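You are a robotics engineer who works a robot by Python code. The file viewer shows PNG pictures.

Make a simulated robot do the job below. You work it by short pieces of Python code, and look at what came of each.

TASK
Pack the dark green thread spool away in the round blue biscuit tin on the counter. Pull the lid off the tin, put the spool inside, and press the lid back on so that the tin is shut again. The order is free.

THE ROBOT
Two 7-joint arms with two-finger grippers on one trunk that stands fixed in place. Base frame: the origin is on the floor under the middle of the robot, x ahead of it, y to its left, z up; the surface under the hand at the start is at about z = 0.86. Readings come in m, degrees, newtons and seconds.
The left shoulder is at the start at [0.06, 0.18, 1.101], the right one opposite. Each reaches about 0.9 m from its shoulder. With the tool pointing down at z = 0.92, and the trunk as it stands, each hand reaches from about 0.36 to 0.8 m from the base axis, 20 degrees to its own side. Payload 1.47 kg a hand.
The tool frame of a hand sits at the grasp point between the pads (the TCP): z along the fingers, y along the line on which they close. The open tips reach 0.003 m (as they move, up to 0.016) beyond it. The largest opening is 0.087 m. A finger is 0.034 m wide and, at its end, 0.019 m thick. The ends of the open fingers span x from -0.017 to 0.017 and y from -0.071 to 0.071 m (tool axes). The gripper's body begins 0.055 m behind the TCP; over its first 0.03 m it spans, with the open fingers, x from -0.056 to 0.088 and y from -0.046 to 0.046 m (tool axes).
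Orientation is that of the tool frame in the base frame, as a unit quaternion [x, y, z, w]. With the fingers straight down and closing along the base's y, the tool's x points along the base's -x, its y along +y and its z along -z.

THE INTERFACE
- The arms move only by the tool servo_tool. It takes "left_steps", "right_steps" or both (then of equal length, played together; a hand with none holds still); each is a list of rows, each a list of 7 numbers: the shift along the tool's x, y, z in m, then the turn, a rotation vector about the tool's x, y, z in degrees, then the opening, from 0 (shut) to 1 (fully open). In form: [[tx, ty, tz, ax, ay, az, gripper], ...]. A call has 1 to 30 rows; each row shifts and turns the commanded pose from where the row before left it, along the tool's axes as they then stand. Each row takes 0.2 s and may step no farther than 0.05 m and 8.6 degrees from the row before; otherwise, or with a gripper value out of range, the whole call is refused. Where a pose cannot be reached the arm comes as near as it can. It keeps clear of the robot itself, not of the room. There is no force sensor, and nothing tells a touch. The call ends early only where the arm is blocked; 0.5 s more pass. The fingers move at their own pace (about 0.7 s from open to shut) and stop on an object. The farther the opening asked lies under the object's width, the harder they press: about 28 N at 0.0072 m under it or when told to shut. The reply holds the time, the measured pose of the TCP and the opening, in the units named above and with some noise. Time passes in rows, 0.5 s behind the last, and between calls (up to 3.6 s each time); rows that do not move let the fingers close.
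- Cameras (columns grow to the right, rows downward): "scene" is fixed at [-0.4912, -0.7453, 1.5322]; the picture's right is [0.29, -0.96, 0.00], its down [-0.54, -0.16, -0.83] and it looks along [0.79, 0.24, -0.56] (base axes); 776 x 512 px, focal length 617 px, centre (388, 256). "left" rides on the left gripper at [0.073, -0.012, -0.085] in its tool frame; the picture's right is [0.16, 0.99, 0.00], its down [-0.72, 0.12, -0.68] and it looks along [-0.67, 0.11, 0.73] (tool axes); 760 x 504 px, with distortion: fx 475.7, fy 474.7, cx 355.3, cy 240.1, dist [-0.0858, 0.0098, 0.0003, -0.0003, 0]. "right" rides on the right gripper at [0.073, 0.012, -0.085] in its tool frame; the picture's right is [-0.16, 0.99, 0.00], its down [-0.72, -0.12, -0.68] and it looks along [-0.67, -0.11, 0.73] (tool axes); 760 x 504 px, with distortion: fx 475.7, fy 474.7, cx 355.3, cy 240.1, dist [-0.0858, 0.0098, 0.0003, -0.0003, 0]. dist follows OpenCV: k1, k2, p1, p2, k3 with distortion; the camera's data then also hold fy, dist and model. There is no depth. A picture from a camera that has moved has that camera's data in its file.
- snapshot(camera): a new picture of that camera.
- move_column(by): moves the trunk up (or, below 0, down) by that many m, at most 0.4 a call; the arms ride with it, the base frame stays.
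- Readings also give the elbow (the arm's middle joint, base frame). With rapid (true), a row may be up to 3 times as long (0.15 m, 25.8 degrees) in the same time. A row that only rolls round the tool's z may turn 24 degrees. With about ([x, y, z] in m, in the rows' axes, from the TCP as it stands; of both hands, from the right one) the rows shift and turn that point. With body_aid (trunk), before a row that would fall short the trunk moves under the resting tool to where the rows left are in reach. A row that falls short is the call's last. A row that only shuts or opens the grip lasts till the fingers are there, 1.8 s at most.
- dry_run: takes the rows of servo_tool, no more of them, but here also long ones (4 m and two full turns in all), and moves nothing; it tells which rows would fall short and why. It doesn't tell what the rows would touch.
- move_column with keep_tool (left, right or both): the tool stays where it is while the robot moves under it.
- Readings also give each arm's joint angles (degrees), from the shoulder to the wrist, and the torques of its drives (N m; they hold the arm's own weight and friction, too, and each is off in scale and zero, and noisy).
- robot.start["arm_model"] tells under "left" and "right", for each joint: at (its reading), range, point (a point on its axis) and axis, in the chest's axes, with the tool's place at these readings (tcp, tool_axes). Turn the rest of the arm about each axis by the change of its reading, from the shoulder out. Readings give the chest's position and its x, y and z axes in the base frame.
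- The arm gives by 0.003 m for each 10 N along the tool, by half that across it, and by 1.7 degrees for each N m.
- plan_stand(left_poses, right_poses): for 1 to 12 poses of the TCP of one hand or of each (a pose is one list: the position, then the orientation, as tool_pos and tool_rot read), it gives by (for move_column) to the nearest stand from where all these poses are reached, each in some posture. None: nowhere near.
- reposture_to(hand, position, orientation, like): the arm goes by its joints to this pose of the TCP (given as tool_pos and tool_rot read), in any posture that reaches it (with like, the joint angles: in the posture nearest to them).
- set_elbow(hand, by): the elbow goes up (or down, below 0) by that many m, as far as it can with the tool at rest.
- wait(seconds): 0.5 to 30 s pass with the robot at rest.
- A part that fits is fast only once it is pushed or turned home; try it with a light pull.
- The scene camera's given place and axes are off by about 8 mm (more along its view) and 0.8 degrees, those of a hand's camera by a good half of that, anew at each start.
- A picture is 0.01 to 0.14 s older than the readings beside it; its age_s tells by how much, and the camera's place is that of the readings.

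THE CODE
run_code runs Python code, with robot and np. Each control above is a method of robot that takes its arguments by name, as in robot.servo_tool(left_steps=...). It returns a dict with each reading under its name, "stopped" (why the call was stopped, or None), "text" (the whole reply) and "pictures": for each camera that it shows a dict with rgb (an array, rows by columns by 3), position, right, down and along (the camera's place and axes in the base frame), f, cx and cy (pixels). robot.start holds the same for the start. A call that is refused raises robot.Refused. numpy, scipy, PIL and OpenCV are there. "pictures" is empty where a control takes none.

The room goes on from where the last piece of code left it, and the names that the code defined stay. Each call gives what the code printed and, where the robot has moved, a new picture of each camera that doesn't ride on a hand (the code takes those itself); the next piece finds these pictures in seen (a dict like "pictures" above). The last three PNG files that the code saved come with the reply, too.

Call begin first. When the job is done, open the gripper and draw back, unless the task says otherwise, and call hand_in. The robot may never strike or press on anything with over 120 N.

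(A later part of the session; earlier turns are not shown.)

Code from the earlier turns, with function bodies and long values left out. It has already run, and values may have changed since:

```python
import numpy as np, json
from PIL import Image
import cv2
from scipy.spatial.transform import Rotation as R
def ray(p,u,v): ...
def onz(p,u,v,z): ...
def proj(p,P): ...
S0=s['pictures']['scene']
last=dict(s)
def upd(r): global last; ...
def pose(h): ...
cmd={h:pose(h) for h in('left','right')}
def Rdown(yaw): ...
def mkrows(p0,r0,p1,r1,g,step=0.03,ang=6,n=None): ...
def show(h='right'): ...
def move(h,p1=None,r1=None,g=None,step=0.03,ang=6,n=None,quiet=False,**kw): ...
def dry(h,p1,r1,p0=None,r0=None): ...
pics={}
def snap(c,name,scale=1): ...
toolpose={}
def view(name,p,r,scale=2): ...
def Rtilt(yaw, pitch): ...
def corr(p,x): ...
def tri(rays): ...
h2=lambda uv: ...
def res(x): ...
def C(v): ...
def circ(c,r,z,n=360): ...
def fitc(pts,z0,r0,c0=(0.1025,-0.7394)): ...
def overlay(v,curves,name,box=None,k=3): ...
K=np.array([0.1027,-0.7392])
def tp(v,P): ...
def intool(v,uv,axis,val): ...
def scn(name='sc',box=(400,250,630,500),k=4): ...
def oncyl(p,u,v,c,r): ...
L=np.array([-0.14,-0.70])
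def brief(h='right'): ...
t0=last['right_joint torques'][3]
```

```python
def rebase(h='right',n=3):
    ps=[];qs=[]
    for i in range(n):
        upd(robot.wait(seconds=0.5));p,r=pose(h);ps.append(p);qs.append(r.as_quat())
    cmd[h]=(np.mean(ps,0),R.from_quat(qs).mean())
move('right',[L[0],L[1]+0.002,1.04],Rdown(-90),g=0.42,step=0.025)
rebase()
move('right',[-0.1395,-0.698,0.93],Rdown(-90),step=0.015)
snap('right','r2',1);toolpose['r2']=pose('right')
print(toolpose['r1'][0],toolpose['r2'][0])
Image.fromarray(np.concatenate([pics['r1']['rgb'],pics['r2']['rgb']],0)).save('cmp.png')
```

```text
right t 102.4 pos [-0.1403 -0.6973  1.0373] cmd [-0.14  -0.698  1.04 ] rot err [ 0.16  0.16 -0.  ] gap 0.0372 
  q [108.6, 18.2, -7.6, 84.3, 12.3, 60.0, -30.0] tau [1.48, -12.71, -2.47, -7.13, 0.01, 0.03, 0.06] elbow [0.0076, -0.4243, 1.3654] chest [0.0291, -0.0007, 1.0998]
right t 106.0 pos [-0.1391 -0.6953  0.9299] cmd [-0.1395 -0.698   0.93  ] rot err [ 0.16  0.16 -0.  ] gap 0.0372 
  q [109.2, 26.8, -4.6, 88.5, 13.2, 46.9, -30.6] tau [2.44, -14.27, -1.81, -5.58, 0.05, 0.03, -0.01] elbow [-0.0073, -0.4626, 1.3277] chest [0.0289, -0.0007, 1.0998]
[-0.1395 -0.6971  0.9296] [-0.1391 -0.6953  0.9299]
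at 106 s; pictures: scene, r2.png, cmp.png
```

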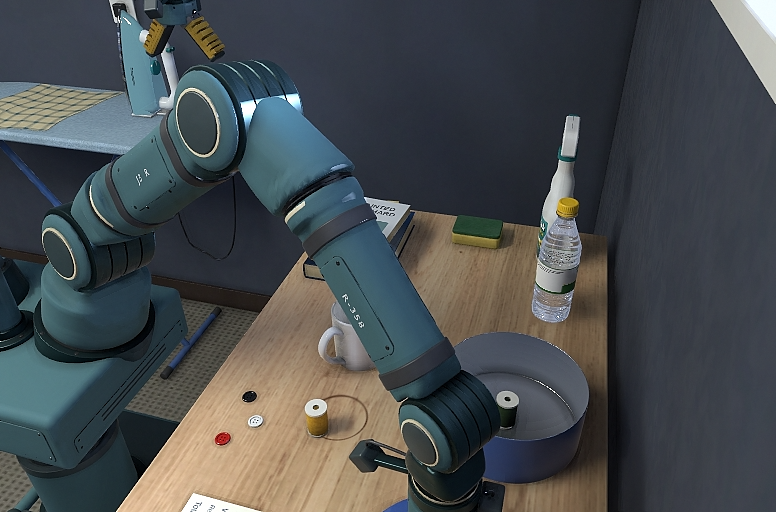

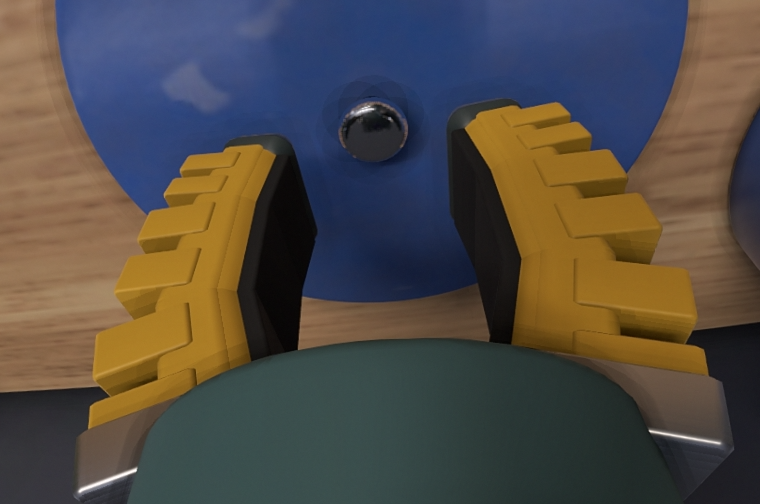

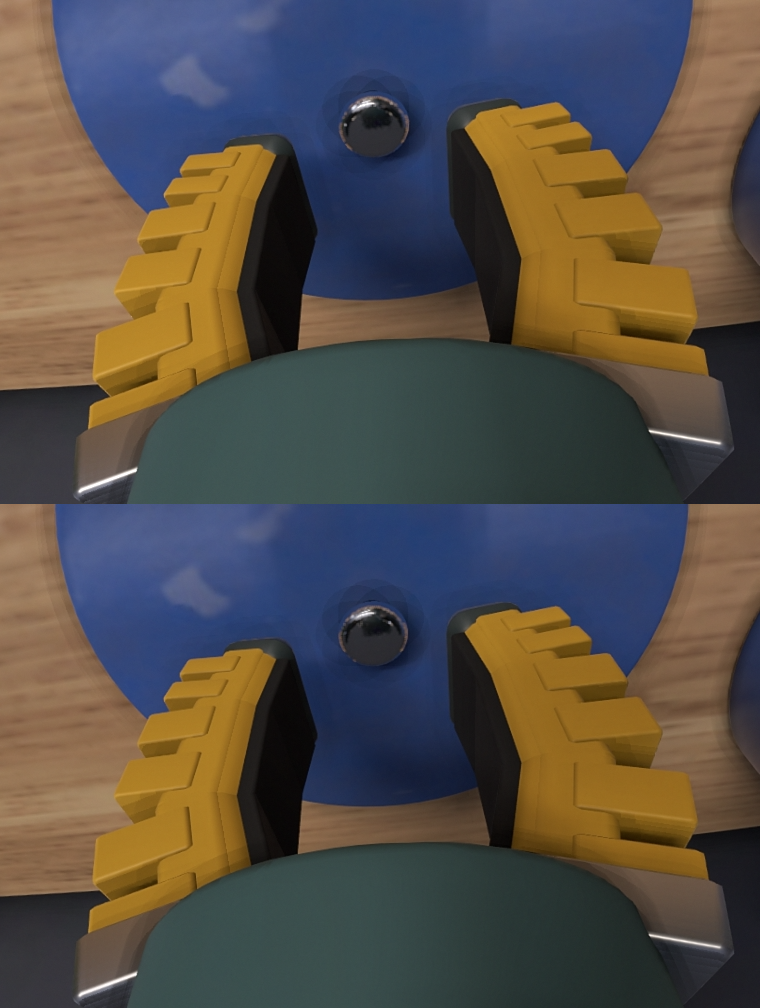

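```python
move('right',[-0.1397,-0.7000,0.90],step=0.008,quiet=True);brief()
move('right',[-0.1397,-0.7000,0.8945],step=0.002,quiet=True);brief()
snap('right','r3',1);toolpose['r3']=pose('right')
print(toolpose['r0'][0],toolpose['r3'][0])
def shift(a,b,box):
    A=cv2.cvtColor(pics[a]['rgb'],cv2.COLOR_RGB2GRAY).astype(np.float32);B=cv2.cvtColor(pics[b]['rgb'],cv2.COLOR_RGB2GRAY).astype(np.float32)
    T=A[box[1]:box[3],box[0]:box[2]];m=25
    x0=max(box[0]-m,0);y0=max(box[1]-m,0)
    r=cv2.matchTemplate(B[y0:box[3]+m,x0:box[2]+m],T,cv2.TM_CCOEFF_NORMED);_,mx,_,l=cv2.minMaxLoc(r)
    return l[0]+x0-box[0],l[1]+y0-box[1],round(mx,2)
print(shift('r0','r3',(335,150,428,240)))
Image.fromarray(np.concatenate([pics['r0']['rgb'],pics['r3']['rgb']],0)).save('cmp.png')
```

```text
cmd z 0.9000 pos [-0.1385 -0.6976  0.9015] tau [2.63, -14.27, -1.72, -5.42, 0.14, 0.0, -0.01] gap 0.0372
cmd z 0.8945 pos [-0.1383 -0.6979  0.8966] tau [2.46, -14.27, -1.67, -5.5, 0.11, 0.01, 0.01] gap 0.0372
[-0.1396 -0.6976  0.8937] [-0.1383 -0.6979  0.8966]
(-5, -5, 0.95)
at 108 s; pictures: scene, r3.png, cmp.png
```

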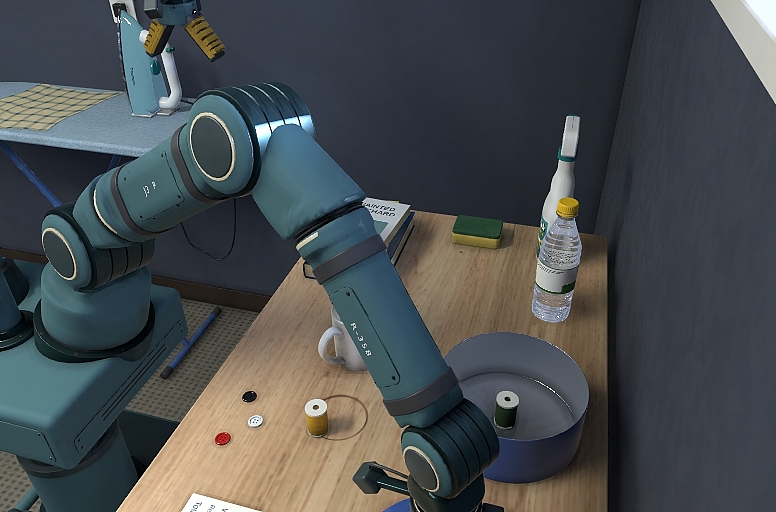

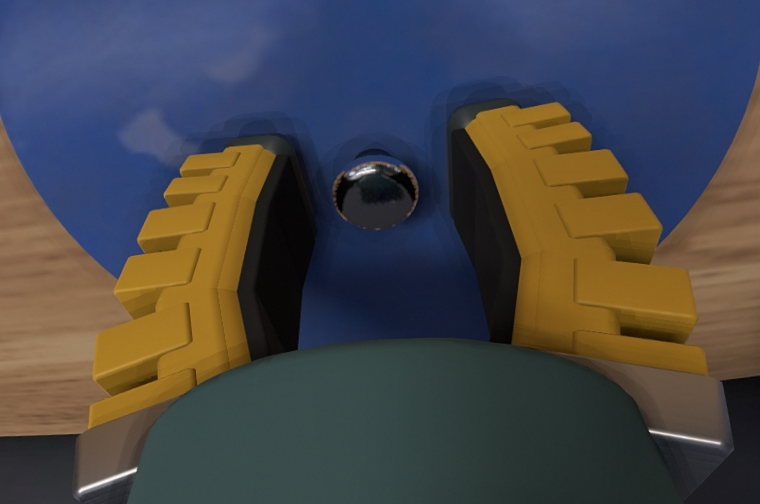

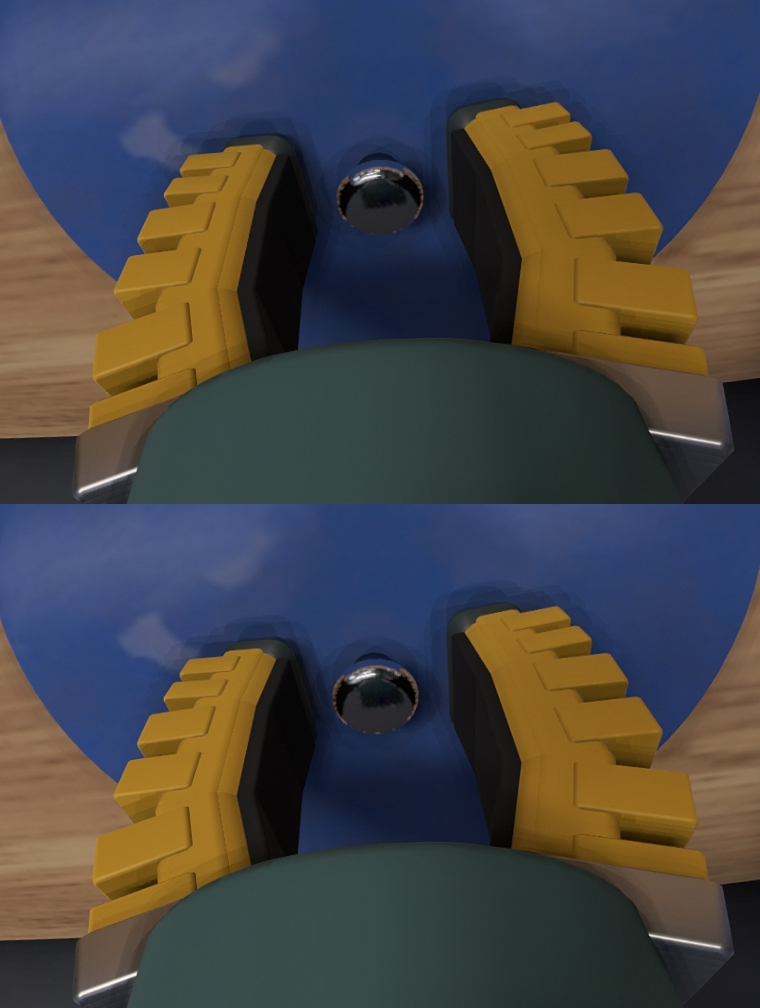

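```python
move('right',[-0.1405,-0.7000,0.892],step=0.002,quiet=True);brief()
move('right',g=0.28,n=3,quiet=True);brief()
move('right',g=0.0,n=1,quiet=True);brief()
snap('right','r4',1);toolpose['r4']=pose('right')
move('right',[-0.1405,-0.7000,0.91],step=0.004,quiet=True);brief()
snap('right','r5',1);toolpose['r5']=pose('right')
for n in('r4','r5'): print(shift('g4',n,(345,150,412,240)),shift('g4',n,(110,105,185,170)),shift('g4',n,(200,20,285,95)))
Image.fromarray(np.concatenate([pics['g4']['rgb'],pics['r5']['rgb']],0)).save('cmp.png')
```

```text
cmd z 0.8920 pos [-0.1401 -0.6991  0.894 ] tau [2.47, -13.0, -1.66, -5.19, 0.12, -0.09, -0.03] gap 0.0381
cmd z 0.8920 pos [-0.1401 -0.6989  0.8937] tau [1.73, -13.46, -1.54, -5.13, 0.09, 0.05, 0.0] gap 0.0255
cmd z 0.8920 pos [-0.1398 -0.6988  0.8937] tau [2.13, -13.39, -2.2, -5.06, -0.08, 0.0, 0.04] gap 0.0127
cmd z 0.9100 pos [-0.1409 -0.6994  0.9108] tau [1.85, -14.42, -2.27, -6.63, -0.03, 0.16, 0.06] gap 0.0102
(0, -1, 0.97) (0, 0, 0.99) (0, -1, 0.99)
(0, -2, 0.98) (1, -2, 0.99) (1, -2, 0.99)
at 112 s; pictures: scene, r4.png, r5.png, cmp.png
```

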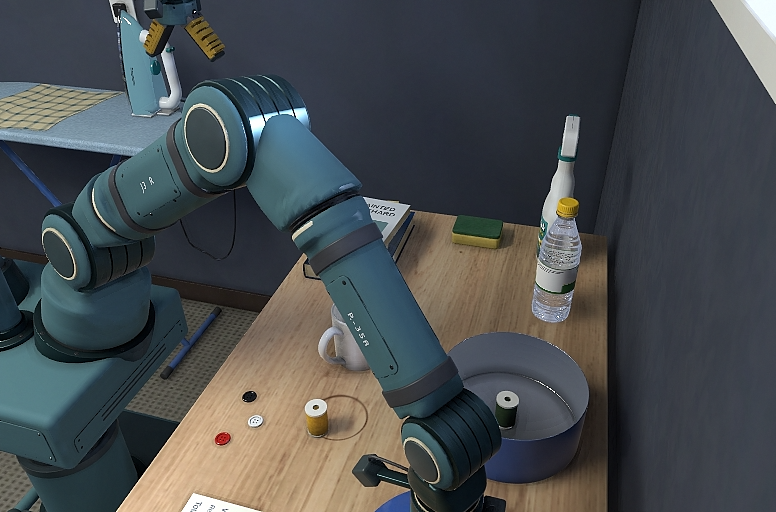

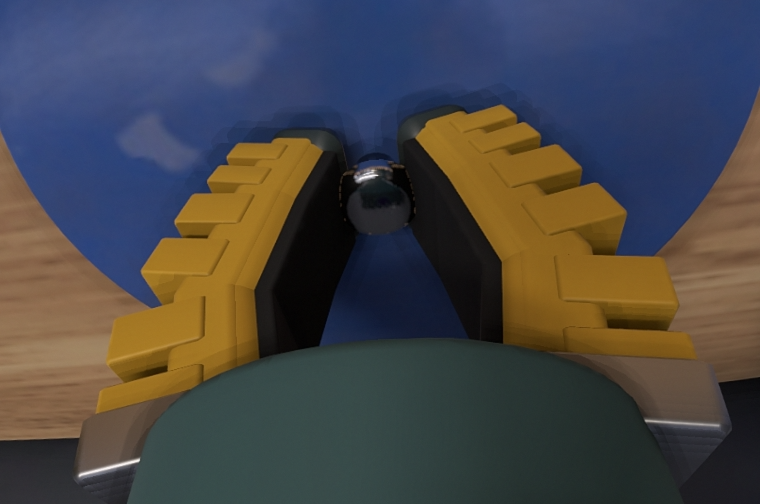

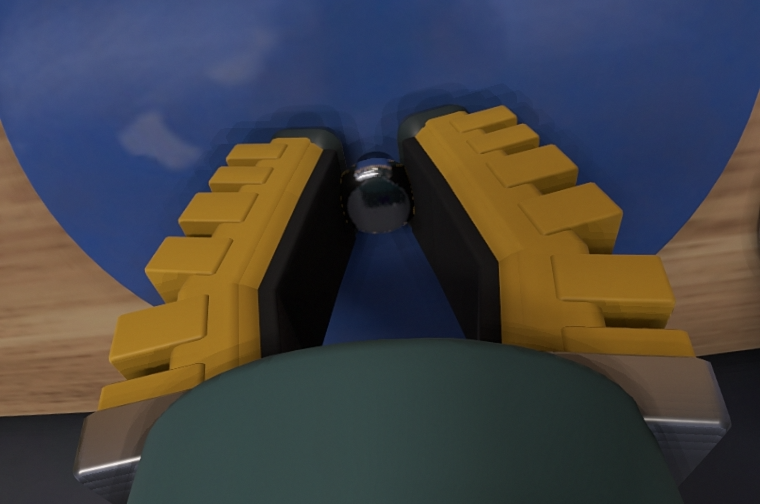

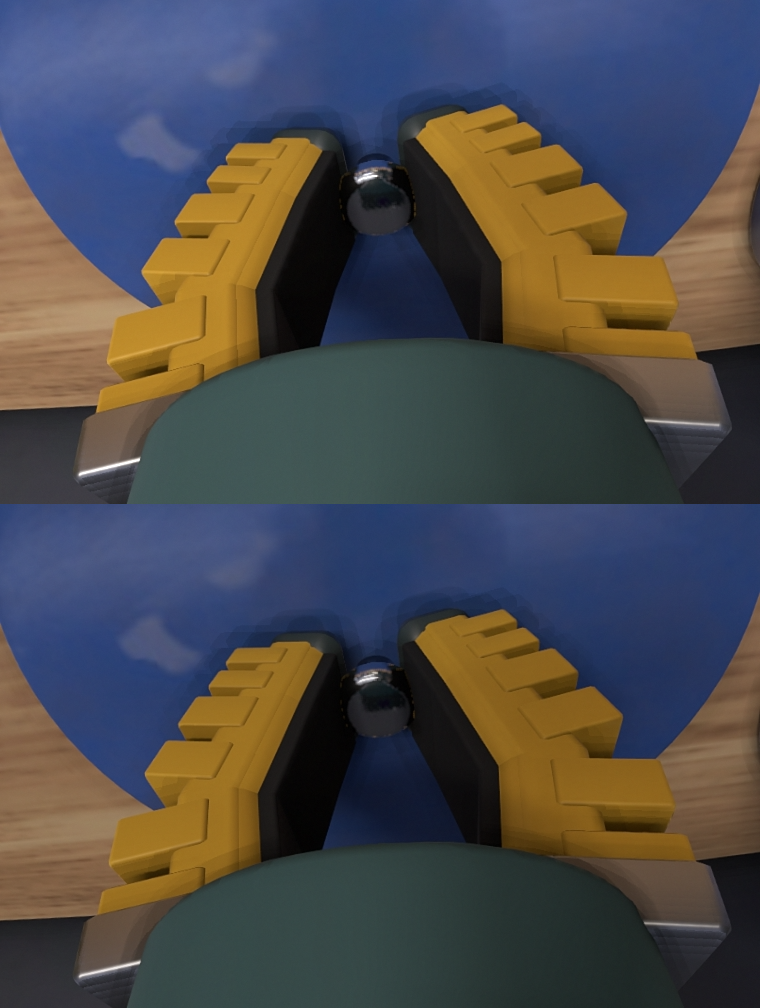

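```python
move('right',[-0.1405,-0.7000,1.03],step=0.015,quiet=True)
move('right',[0.1022,-0.7400,1.03],step=0.015)
move('right',[0.1022,-0.7400,0.995],step=0.006)
snap('right','c0',1);toolpose['c0']=pose('right')
print(shift('g4','c0',(345,150,412,240)),shift('g4','c0',(110,105,185,170)))
scn('s_c0')
def tinshift(a,b):
    return shift(a,b,(470,460,560,490)),shift(a,b,(432,400,450,440))
print('tin shift',tinshift('s_g3','s_c0'))
```

```text
right t 118.1 pos [ 0.1045 -0.7388  1.0326] cmd [ 0.1022 -0.74    1.03  ] rot err [ 0.08 -0.08  0.08] gap 0.0095 
  q [83.6, 18.2, -1.6, 82.7, -1.4, 59.2, 5.4] tau [-0.23, -13.73, -0.18, -7.38, 0.11, -0.03, -0.01] elbow [0.0749, -0.4335, 1.3649] chest [0.0304, -0.0001, 1.1009]
right t 119.7 pos [ 0.1042 -0.7388  0.9976] cmd [ 0.1022 -0.74    0.995 ] rot err [ 0.08 -0.24  0.08] gap 0.0095 
  q [83.6, 20.6, -1.9, 84.7, -1.0, 54.8, 5.1] tau [-0.71, -13.46, -0.39, -7.13, 0.12, 0.0, -0.01] elbow [0.0783, -0.4458, 1.3547] chest [0.0302, -0.0001, 1.1009]
(-1, -2, 0.9) (2, -2, 0.99)
tin shift ((0, 0, 1.0), (0, 0, 0.96))
at 120 s; pictures: scene, c0.png, s_c0.png
```

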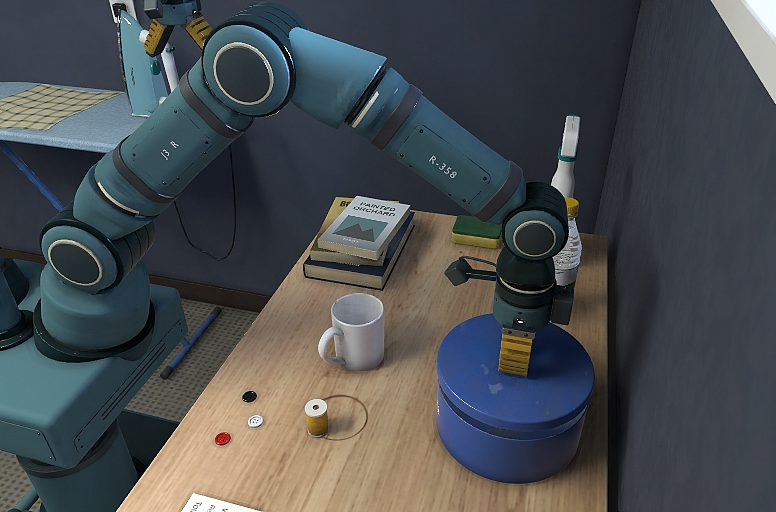

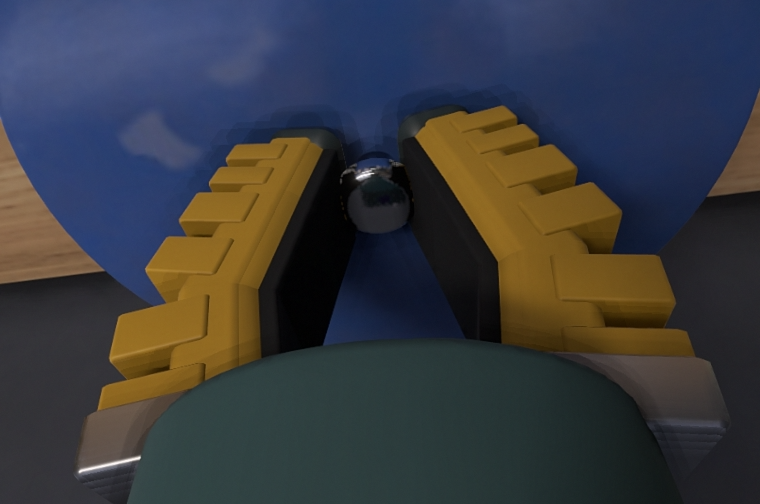

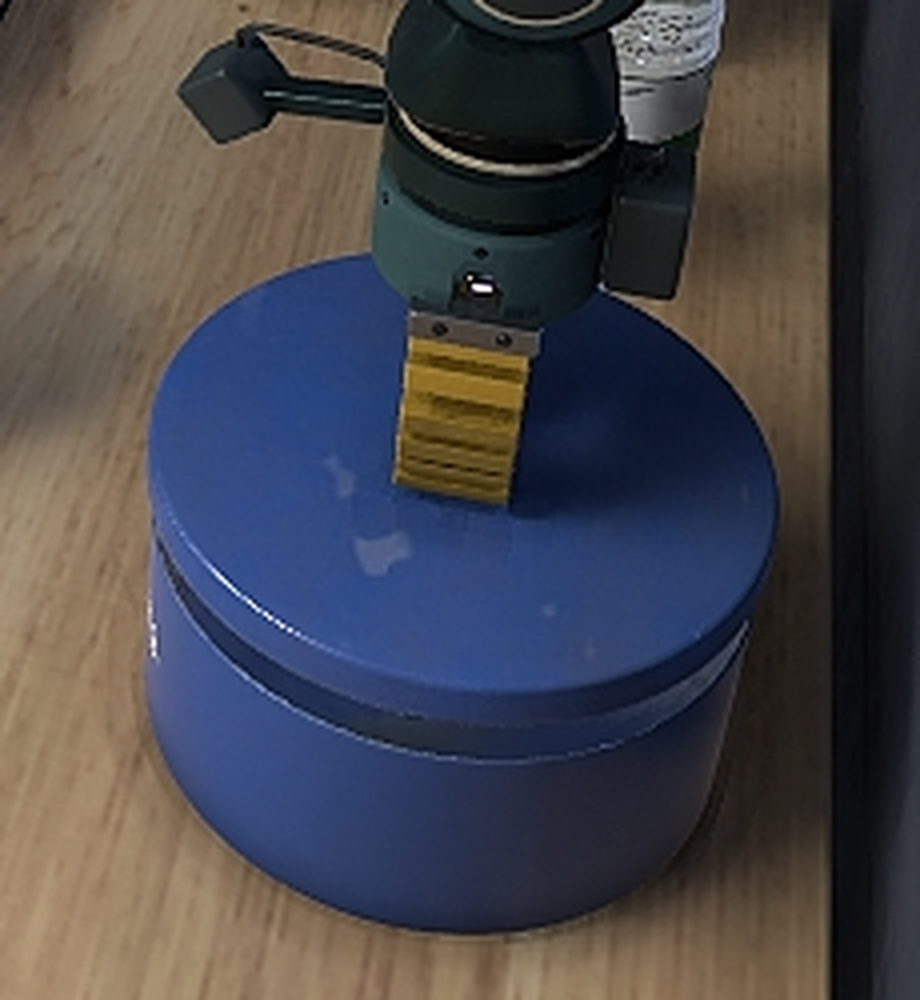

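```python
move('right',[0.1006,-0.7406,0.982],step=0.003)
upd(robot.wait(seconds=0.5));show()
snap('right','c1',1);toolpose['c1']=pose('right')
scn('s_c1')
print(toolpose['g2'][0])
print('lid spot',shift('s_g2','s_c1',(480,388,506,408)),'left edge',shift('s_g2','s_c1',(430,345,460,380)),'right edge',shift('s_g2','s_c1',(570,350,600,400)),'front',shift('s_g2','s_c1',(490,420,550,436)))
Image.fromarray(np.concatenate([np.array(Image.open('s_g2.png')),np.array(Image.open('s_c1.png'))],1)).save('cmp.png')
Image.fromarray(np.concatenate([pics['g2']['rgb'],pics['c1']['rgb']],0)).save('cmp2.png')
```

```text
right t 121.1 pos [ 0.1003 -0.7393  0.983 ] cmd [ 0.1006 -0.7406  0.982 ] rot err [ 0.08 -0.24  0.08] gap 0.0095 
  q [83.8, 21.7, -2.1, 85.3, -0.8, 53.1, 4.7] tau [-0.6, -14.39, -0.5, -7.29, 0.06, 0.08, -0.01] elbow [0.0749, -0.4491, 1.3477] chest [0.0303, -0.0003, 1.1009]
right t 121.6 pos [ 0.1002 -0.7392  0.9835] cmd [ 0.1006 -0.7406  0.982 ] rot err [ 0.08 -0.24  0.08] gap 0.0095 
  q [83.8, 21.7, -2.1, 85.3, -0.8, 53.1, 4.7] tau [-0.8, -14.25, -0.46, -7.06, 0.05, 0.04, -0.01] elbow [0.0749, -0.4491, 1.3477] chest [0.0302, -0.0001, 1.1009]
[ 0.1023 -0.7399  0.9827]
lid spot (0, 0, 0.95) left edge (0, 0, 0.99) right edge (0, -1, 0.98) front (0, 1, 0.99)
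at 122 s; pictures: scene, s_c1.png, cmp.png, cmp2.png
```

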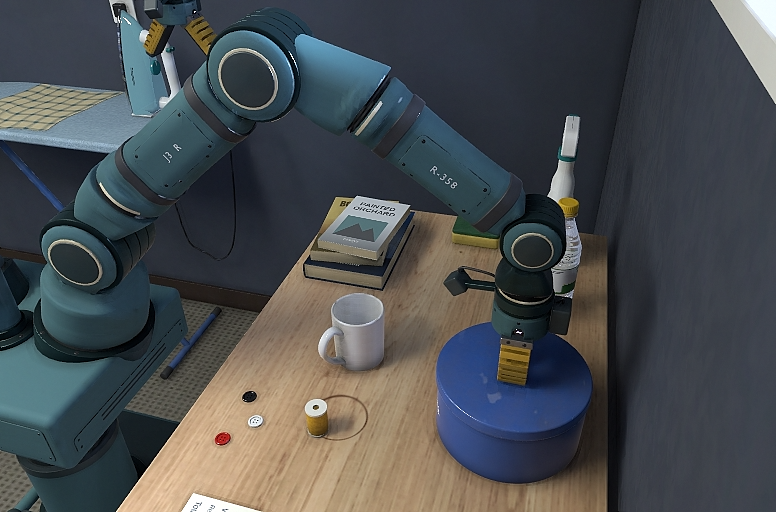

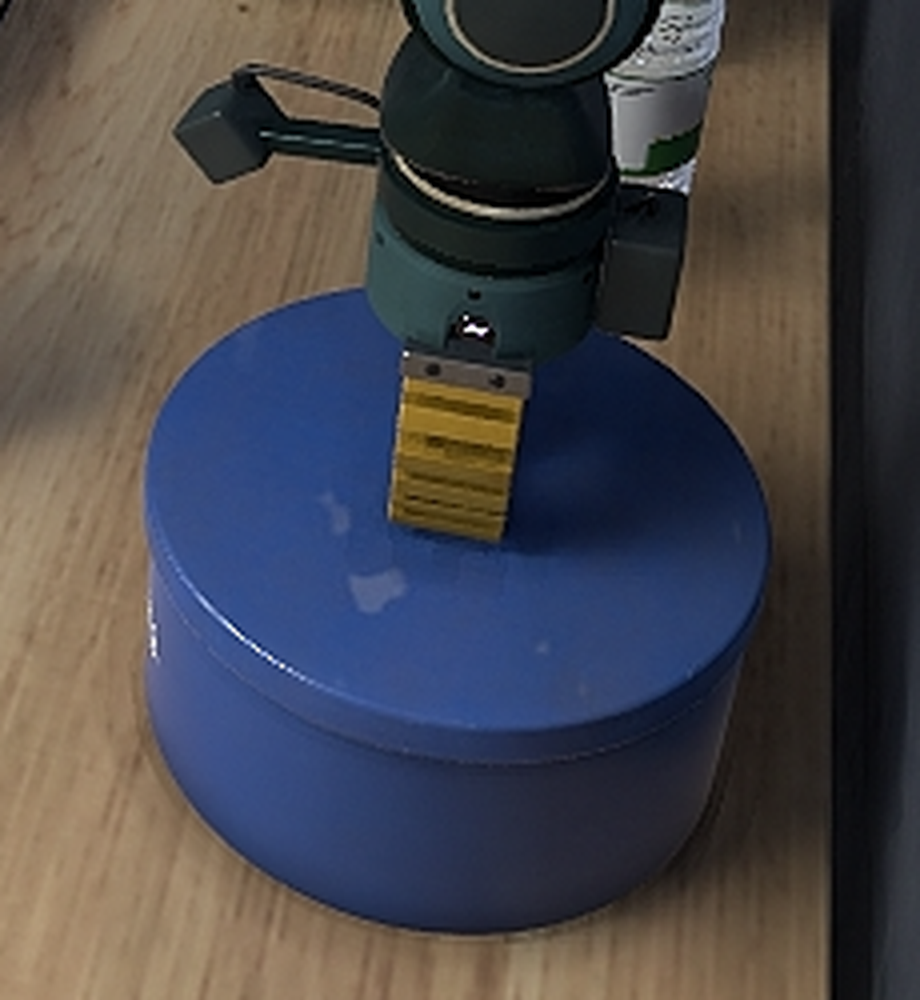

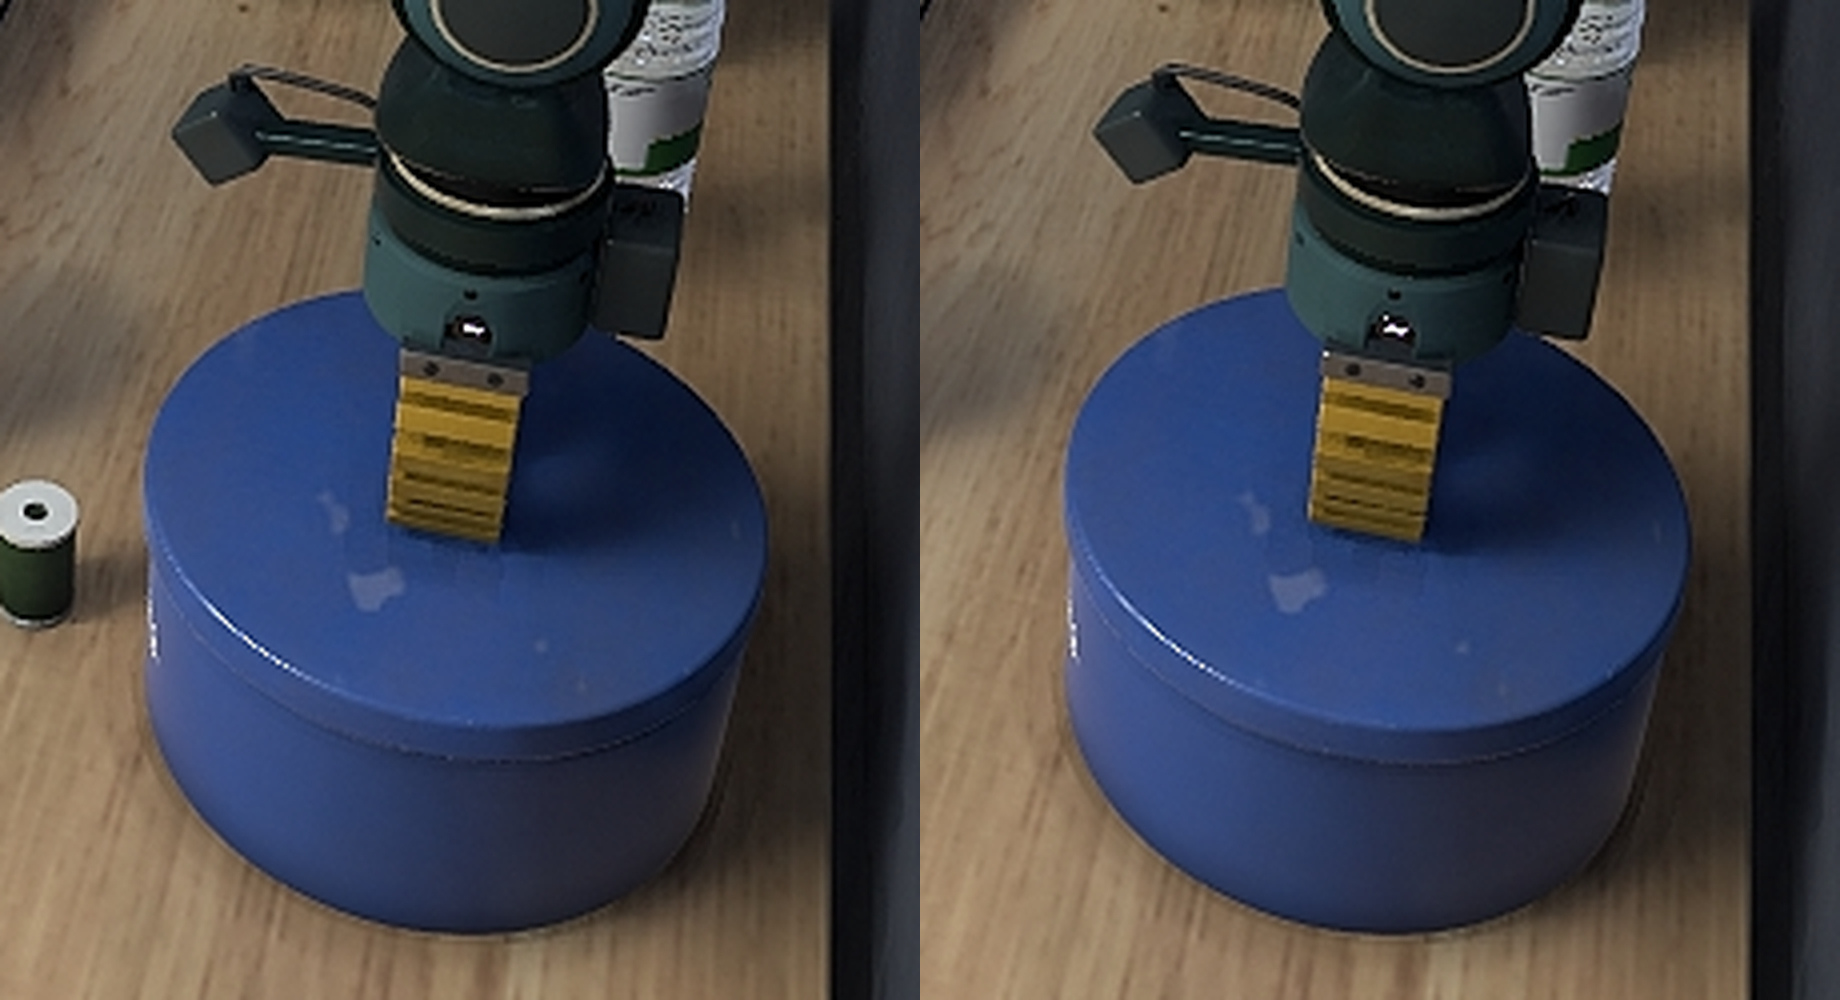

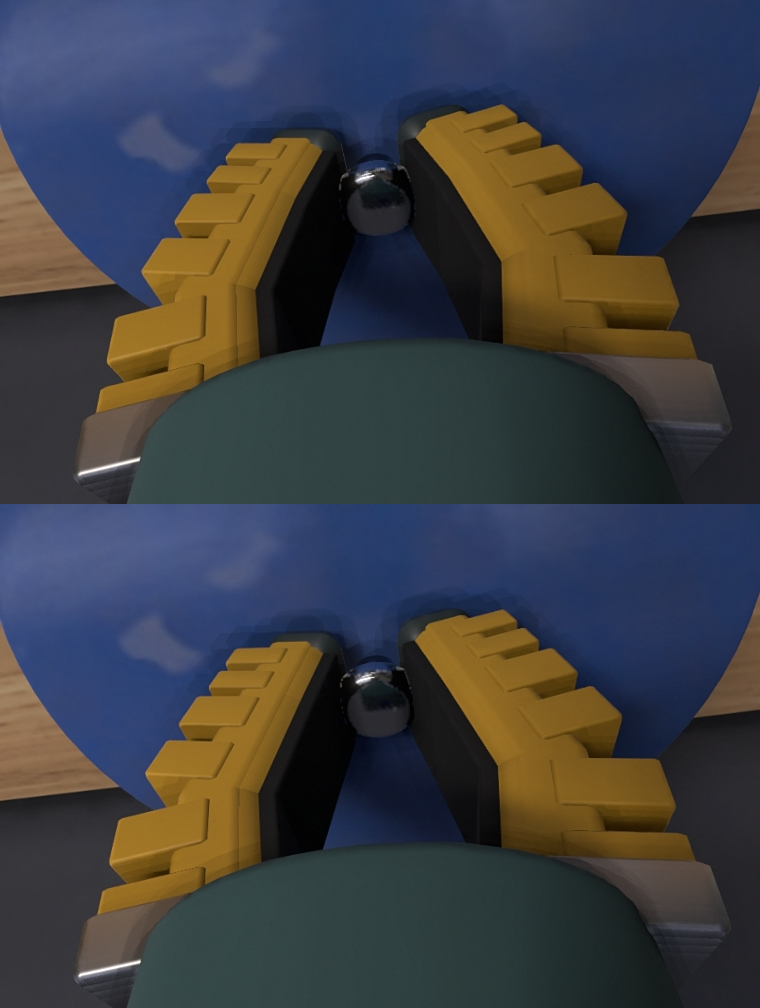

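```python
xy=[0.1013,-0.7404]
for z in np.arange(0.980,0.9625,-0.002):
    move('right',[*xy,z],n=1,quiet=True);brief()
    if last['right_joint torques'][3]>-3.5: break
snap('right','c2',1);toolpose['c2']=pose('right')
scn('s_c2')
Image.fromarray(np.concatenate([np.array(Image.open('s_g0.png')),np.array(Image.open('s_c2.png'))],1)).save('cmp.png')
```

```text
cmd z 0.9800 pos [ 0.1014 -0.7384  0.9815] tau [-0.97, -14.0, -0.44, -6.9, -0.02, -0.02, 0.05] gap 0.0095
cmd z 0.9780 pos [ 0.101  -0.7388  0.9798] tau [-0.89, -14.0, -0.56, -6.62, 0.06, 0.01, -0.01] gap 0.0095
cmd z 0.9760 pos [ 0.1022 -0.7396  0.9787] tau [-0.9, -14.28, -0.29, -7.34, 0.08, 0.1, 0.07] gap 0.0095
cmd z 0.9740 pos [ 0.1013 -0.7392  0.9754] tau [-0.83, -14.44, -0.46, -7.09, 0.09, 0.03, 0.01] gap 0.0095
cmd z 0.9720 pos [ 0.102  -0.7405  0.9735] tau [-0.87, -14.12, -0.51, -7.27, 0.09, 0.0, 0.02] gap 0.0095
cmd z 0.9700 pos [ 0.1021 -0.7397  0.9714] tau [-0.86, -14.19, -0.59, -6.65, 0.05, -0.01, 0.01] gap 0.0095
cmd z 0.9680 pos [ 0.1013 -0.7405  0.9701] tau [-0.74, -14.05, -0.44, -6.7, 0.05, -0.01, 0.02] gap 0.0095
cmd z 0.9660 pos [ 0.1024 -0.7398  0.9676] tau [-0.78, -14.2, -0.45, -6.68, 0.06, 0.02, 0.05] gap 0.0095
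cmd z 0.9640 pos [ 0.1021 -0.7396  0.9654] tau [-1.08, -14.01, -0.6, -6.72, 0.01, -0.01, 0.02] gap 0.0095
at 126 s; pictures: scene, c2.png, s_c2.png, cmp.png
```

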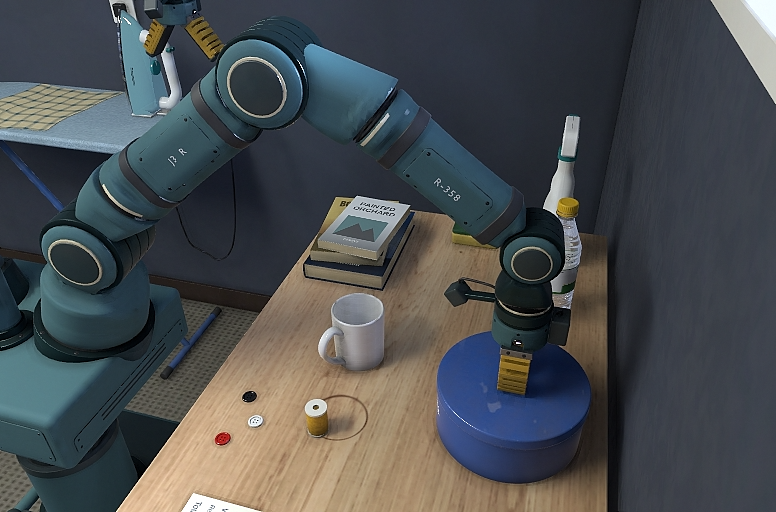

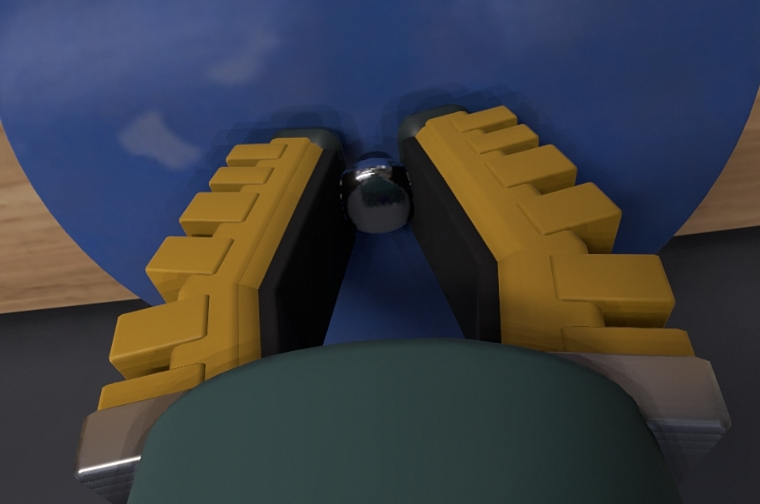

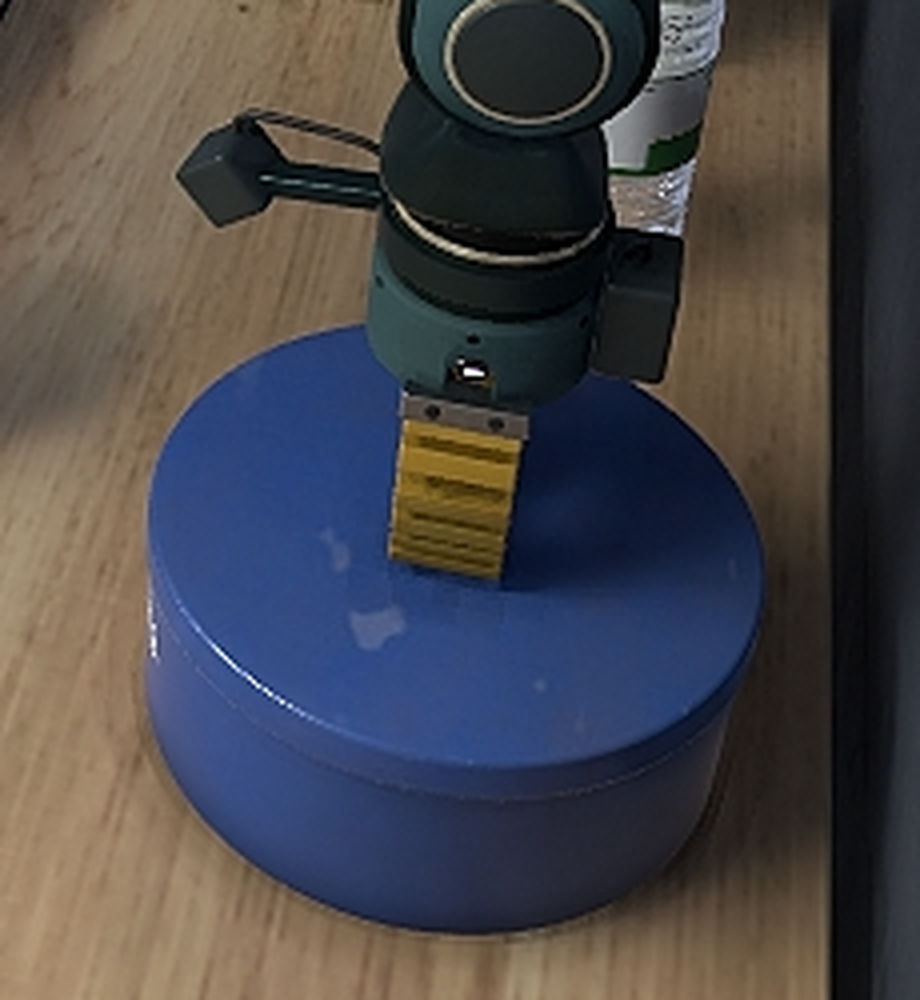

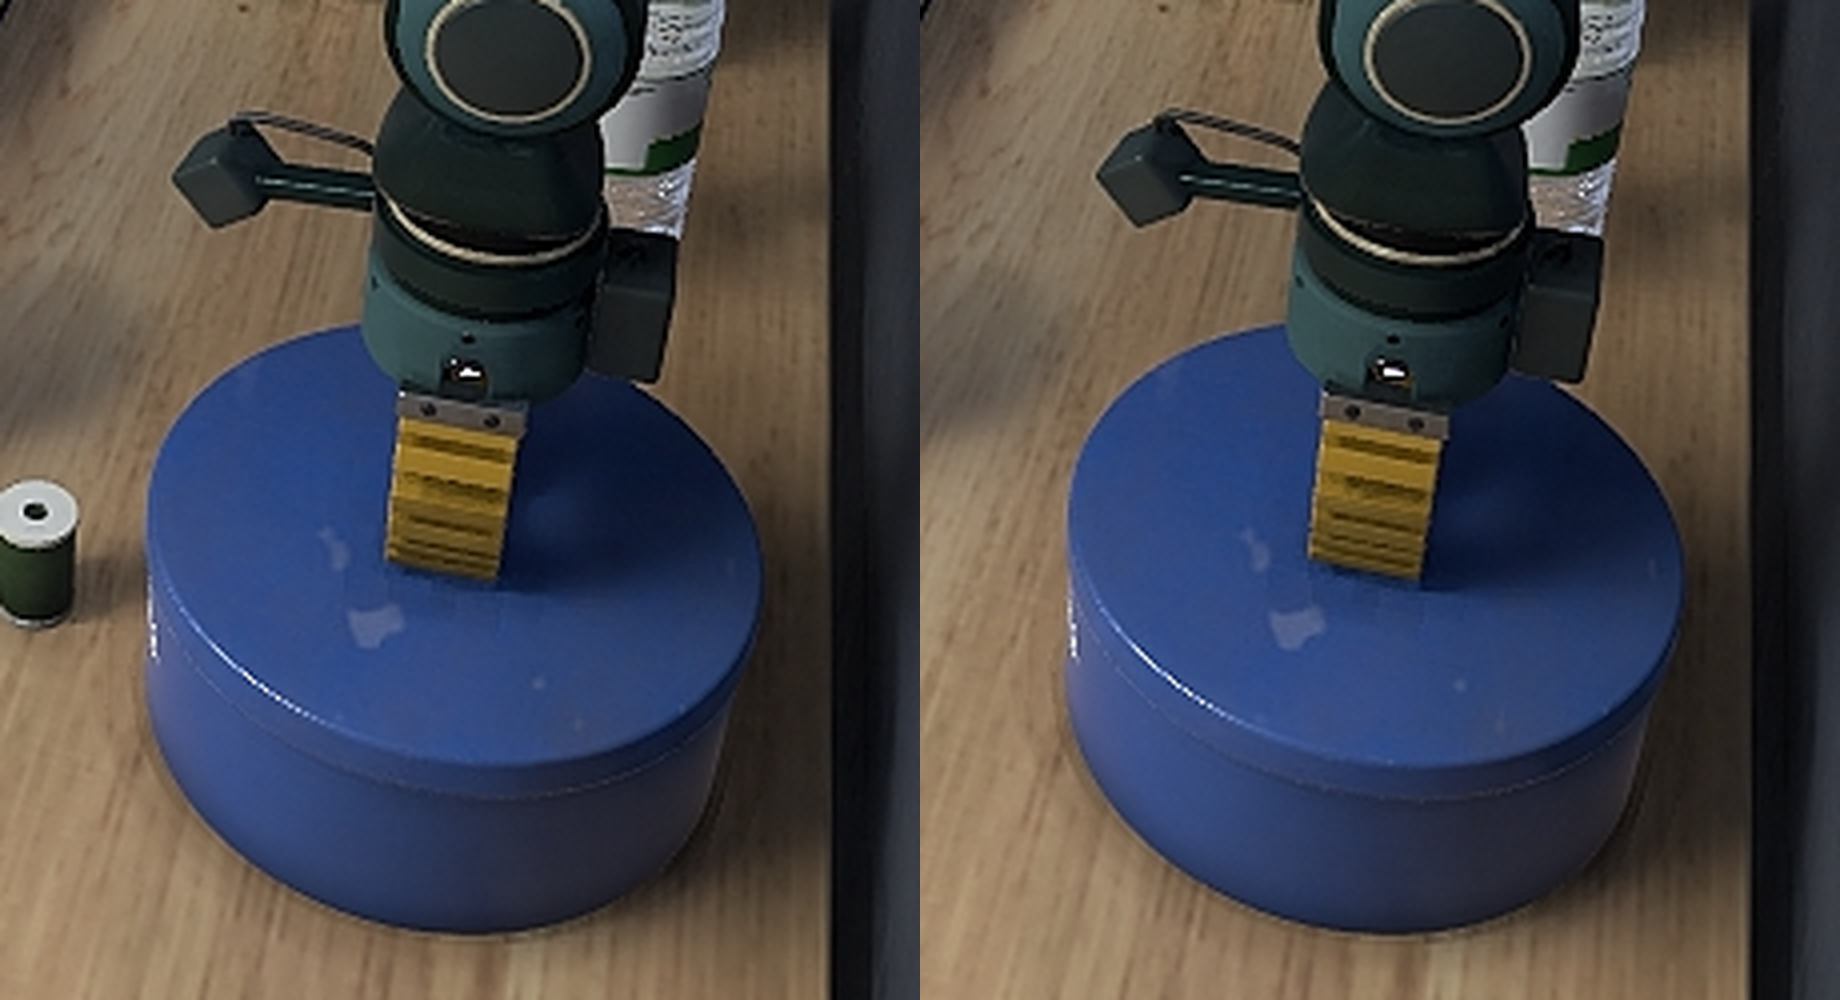

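```python
for z in np.arange(0.962,0.951,-0.002):
    move('right',[*xy,z],n=1,quiet=True);brief()
    if last['right_joint torques'][3]>1.0: break
upd(robot.wait(seconds=1.0));brief()
snap('right','c3',1);toolpose['c3']=pose('right')
scn('s_c3')
move('right',[*xy,0.9625],step=0.003,quiet=True);brief()
```

```text
cmd z 0.9620 pos [ 0.1021 -0.7395  0.9651] tau [-0.26, -12.85, -0.52, -6.64, 0.15, -0.03, -0.02] gap 0.0095
cmd z 0.9600 pos [ 0.1015 -0.7398  0.9647] tau [-0.96, -11.62, -0.75, -4.96, 0.01, 0.13, -0.01] gap 0.0119
cmd z 0.9580 pos [ 0.1015 -0.7398  0.9647] tau [-0.95, -10.59, -0.57, -4.54, 0.08, -0.06, -0.04] gap 0.0119
cmd z 0.9560 pos [ 0.1015 -0.7398  0.9644] tau [-0.68, -8.61, -0.71, -2.95, 0.08, -0.19, -0.02] gap 0.0124
cmd z 0.9540 pos [ 0.1015 -0.7398  0.9643] tau [-0.49, -7.72, -0.64, -2.74, 0.1, -0.25, 0.03] gap 0.013
cmd z 0.9520 pos [ 0.1021 -0.7395  0.9644] tau [-0.04, -6.56, -0.79, -0.54, 0.08, 0.0, 0.0] gap 0.013
cmd z 0.9520 pos [ 0.1021 -0.7395  0.9643] tau [0.02, -6.86, -0.71, -0.39, -0.03, 0.15, -0.01] gap 0.013
cmd z 0.9625 pos [ 0.1021 -0.7395  0.9649] tau [-0.76, -13.91, -0.91, -6.39, 0.11, 0.17, 0.0] gap 0.0122
at 131 s; pictures: scene, c3.png, s_c3.png
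```

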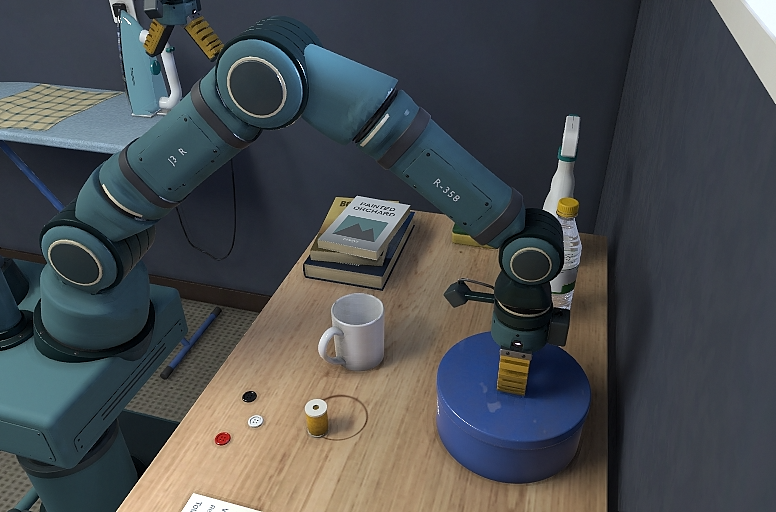

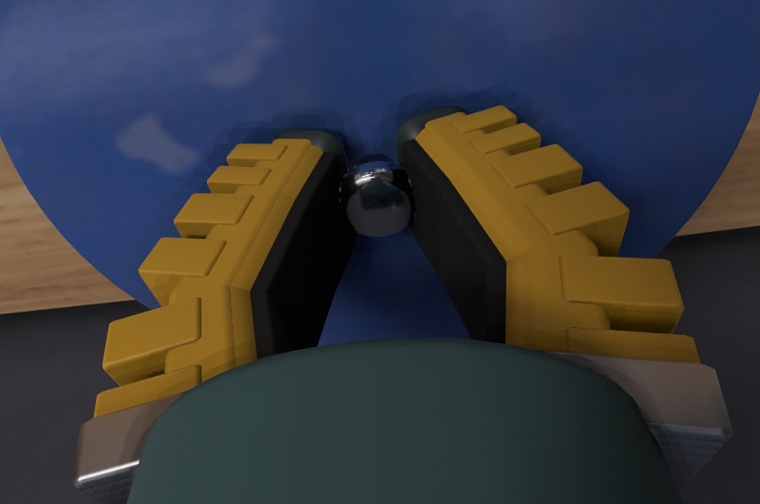

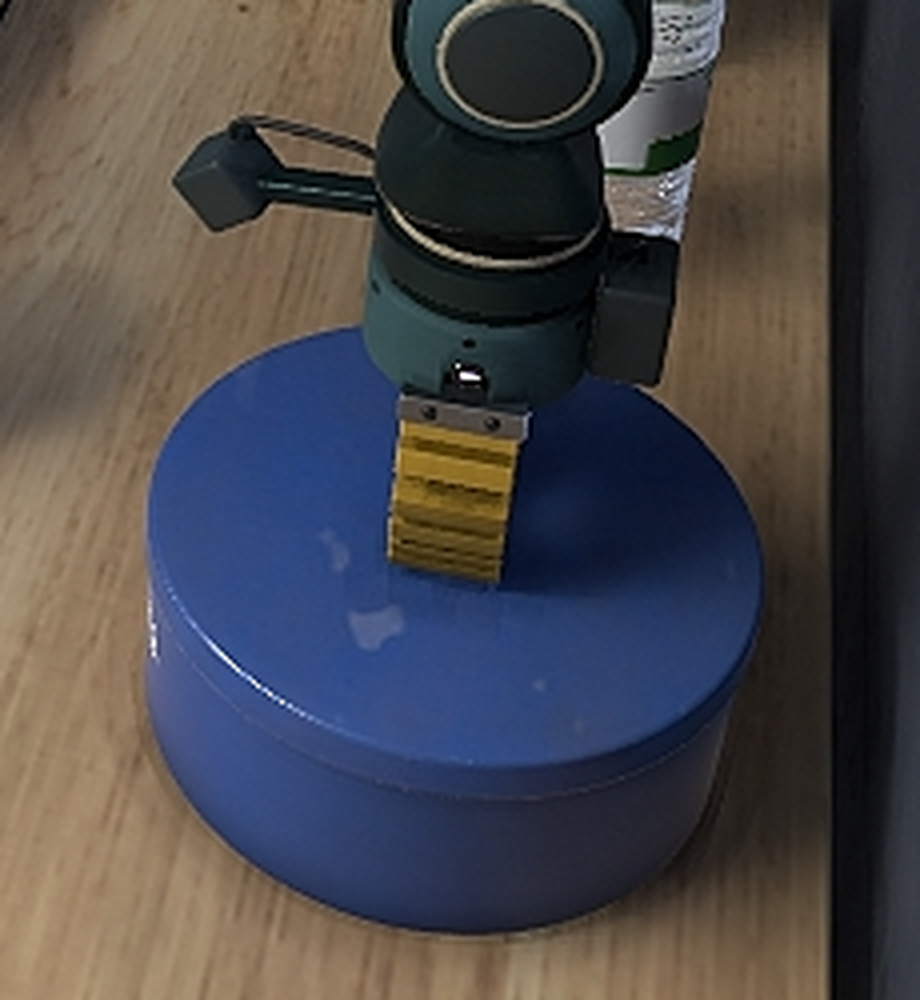

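```python
move('right',g=0.25,n=3,quiet=True);brief()
move('right',g=0.45,n=3,quiet=True);brief()
move('right',[*xy,0.99],step=0.006,quiet=True)
move('right',[*xy,1.08],step=0.02,quiet=True)
move('right',g=1.0,n=1,quiet=True)
view('f2',[0.10,-0.56,1.069],Rdown(-90),1)
overlay('f2',[circ(K,.099,.9439,120),circ(K,.099,.927,120),circ(K,.0962,.8564,120)],'o1.png',(230,60,600,360),4)
move('right',[0.15,-0.50,1.20],Rdown(-60))
q=scn('s_f')
pics['S0']=S0
A=Image.fromarray(S0['rgb']).crop((400,290,630,500)).resize((920,840),Image.LANCZOS);B=Image.fromarray(q['rgb']).crop((400,290,630,500)).resize((920,840),Image.LANCZOS)
Image.fromarray(np.concatenate([np.array(A),np.array(B)],1)).save('cmp.png')
for n,bx in dict(knob=(502,362,526,386),front=(480,432,550,455),left=(432,360,460,400),right=(570,370,598,420),back=(470,325,540,345),base=(470,465,560,490),mug=(315,290,390,372),yellow=(302,396,332,440),bottle=(530,196,585,324)).items(): print(n,shift('S0','s_f',bx))
```

```text
cmd z 0.9625 pos [ 0.1015 -0.7414  0.9647] tau [-0.75, -13.02, -0.77, -5.46, 0.02, 0.11, 0.0] gap 0.0233
cmd z 0.9625 pos [ 0.1013 -0.7412  0.9648] tau [-0.83, -12.61, -0.46, -5.67, 0.08, 0.1, 0.01] gap 0.0406
right t 138.9 pos [ 0.0999 -0.5583  1.0692] cmd [ 0.1   -0.56   1.069] rot err [-0.16 -0.    0.08] gap 0.087 
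  q [80.3, -9.8, -2.0, 120.6, -3.8, 49.1, 9.6] tau [-0.44, -6.97, -0.58, -6.66, 0.13, 0.1, -0.04] elbow [0.0552, -0.2804, 1.4517] chest [0.0302, 0.0, 1.1015]
right t 141.0 pos [ 0.1507 -0.499   1.202 ] cmd [ 0.15 -0.5   1.2 ] rot err [0.06 0.1  0.16] gap 0.087 
  q [75.1, -24.8, 5.9, 114.4, -4.9, 71.5, -8.5] tau [-0.69, -4.49, -0.21, -7.86, 0.1, 0.12, 0.0] elbow [0.0339, -0.189, 1.4692] chest [0.0305, -0.0002, 1.1011]
knob (0, 0, 0.81)
front (0, 0, 0.98)
left (0, 0, 0.85)
right (0, 0, 0.98)
back (0, 0, 0.98)
base (0, 0, 0.99)
mug (0, 0, 0.99)
yellow (0, 0, 1.0)
bottle (0, 0, 0.99)
at 141 s; pictures: scene, o1.png, s_f.png, cmp.png
```

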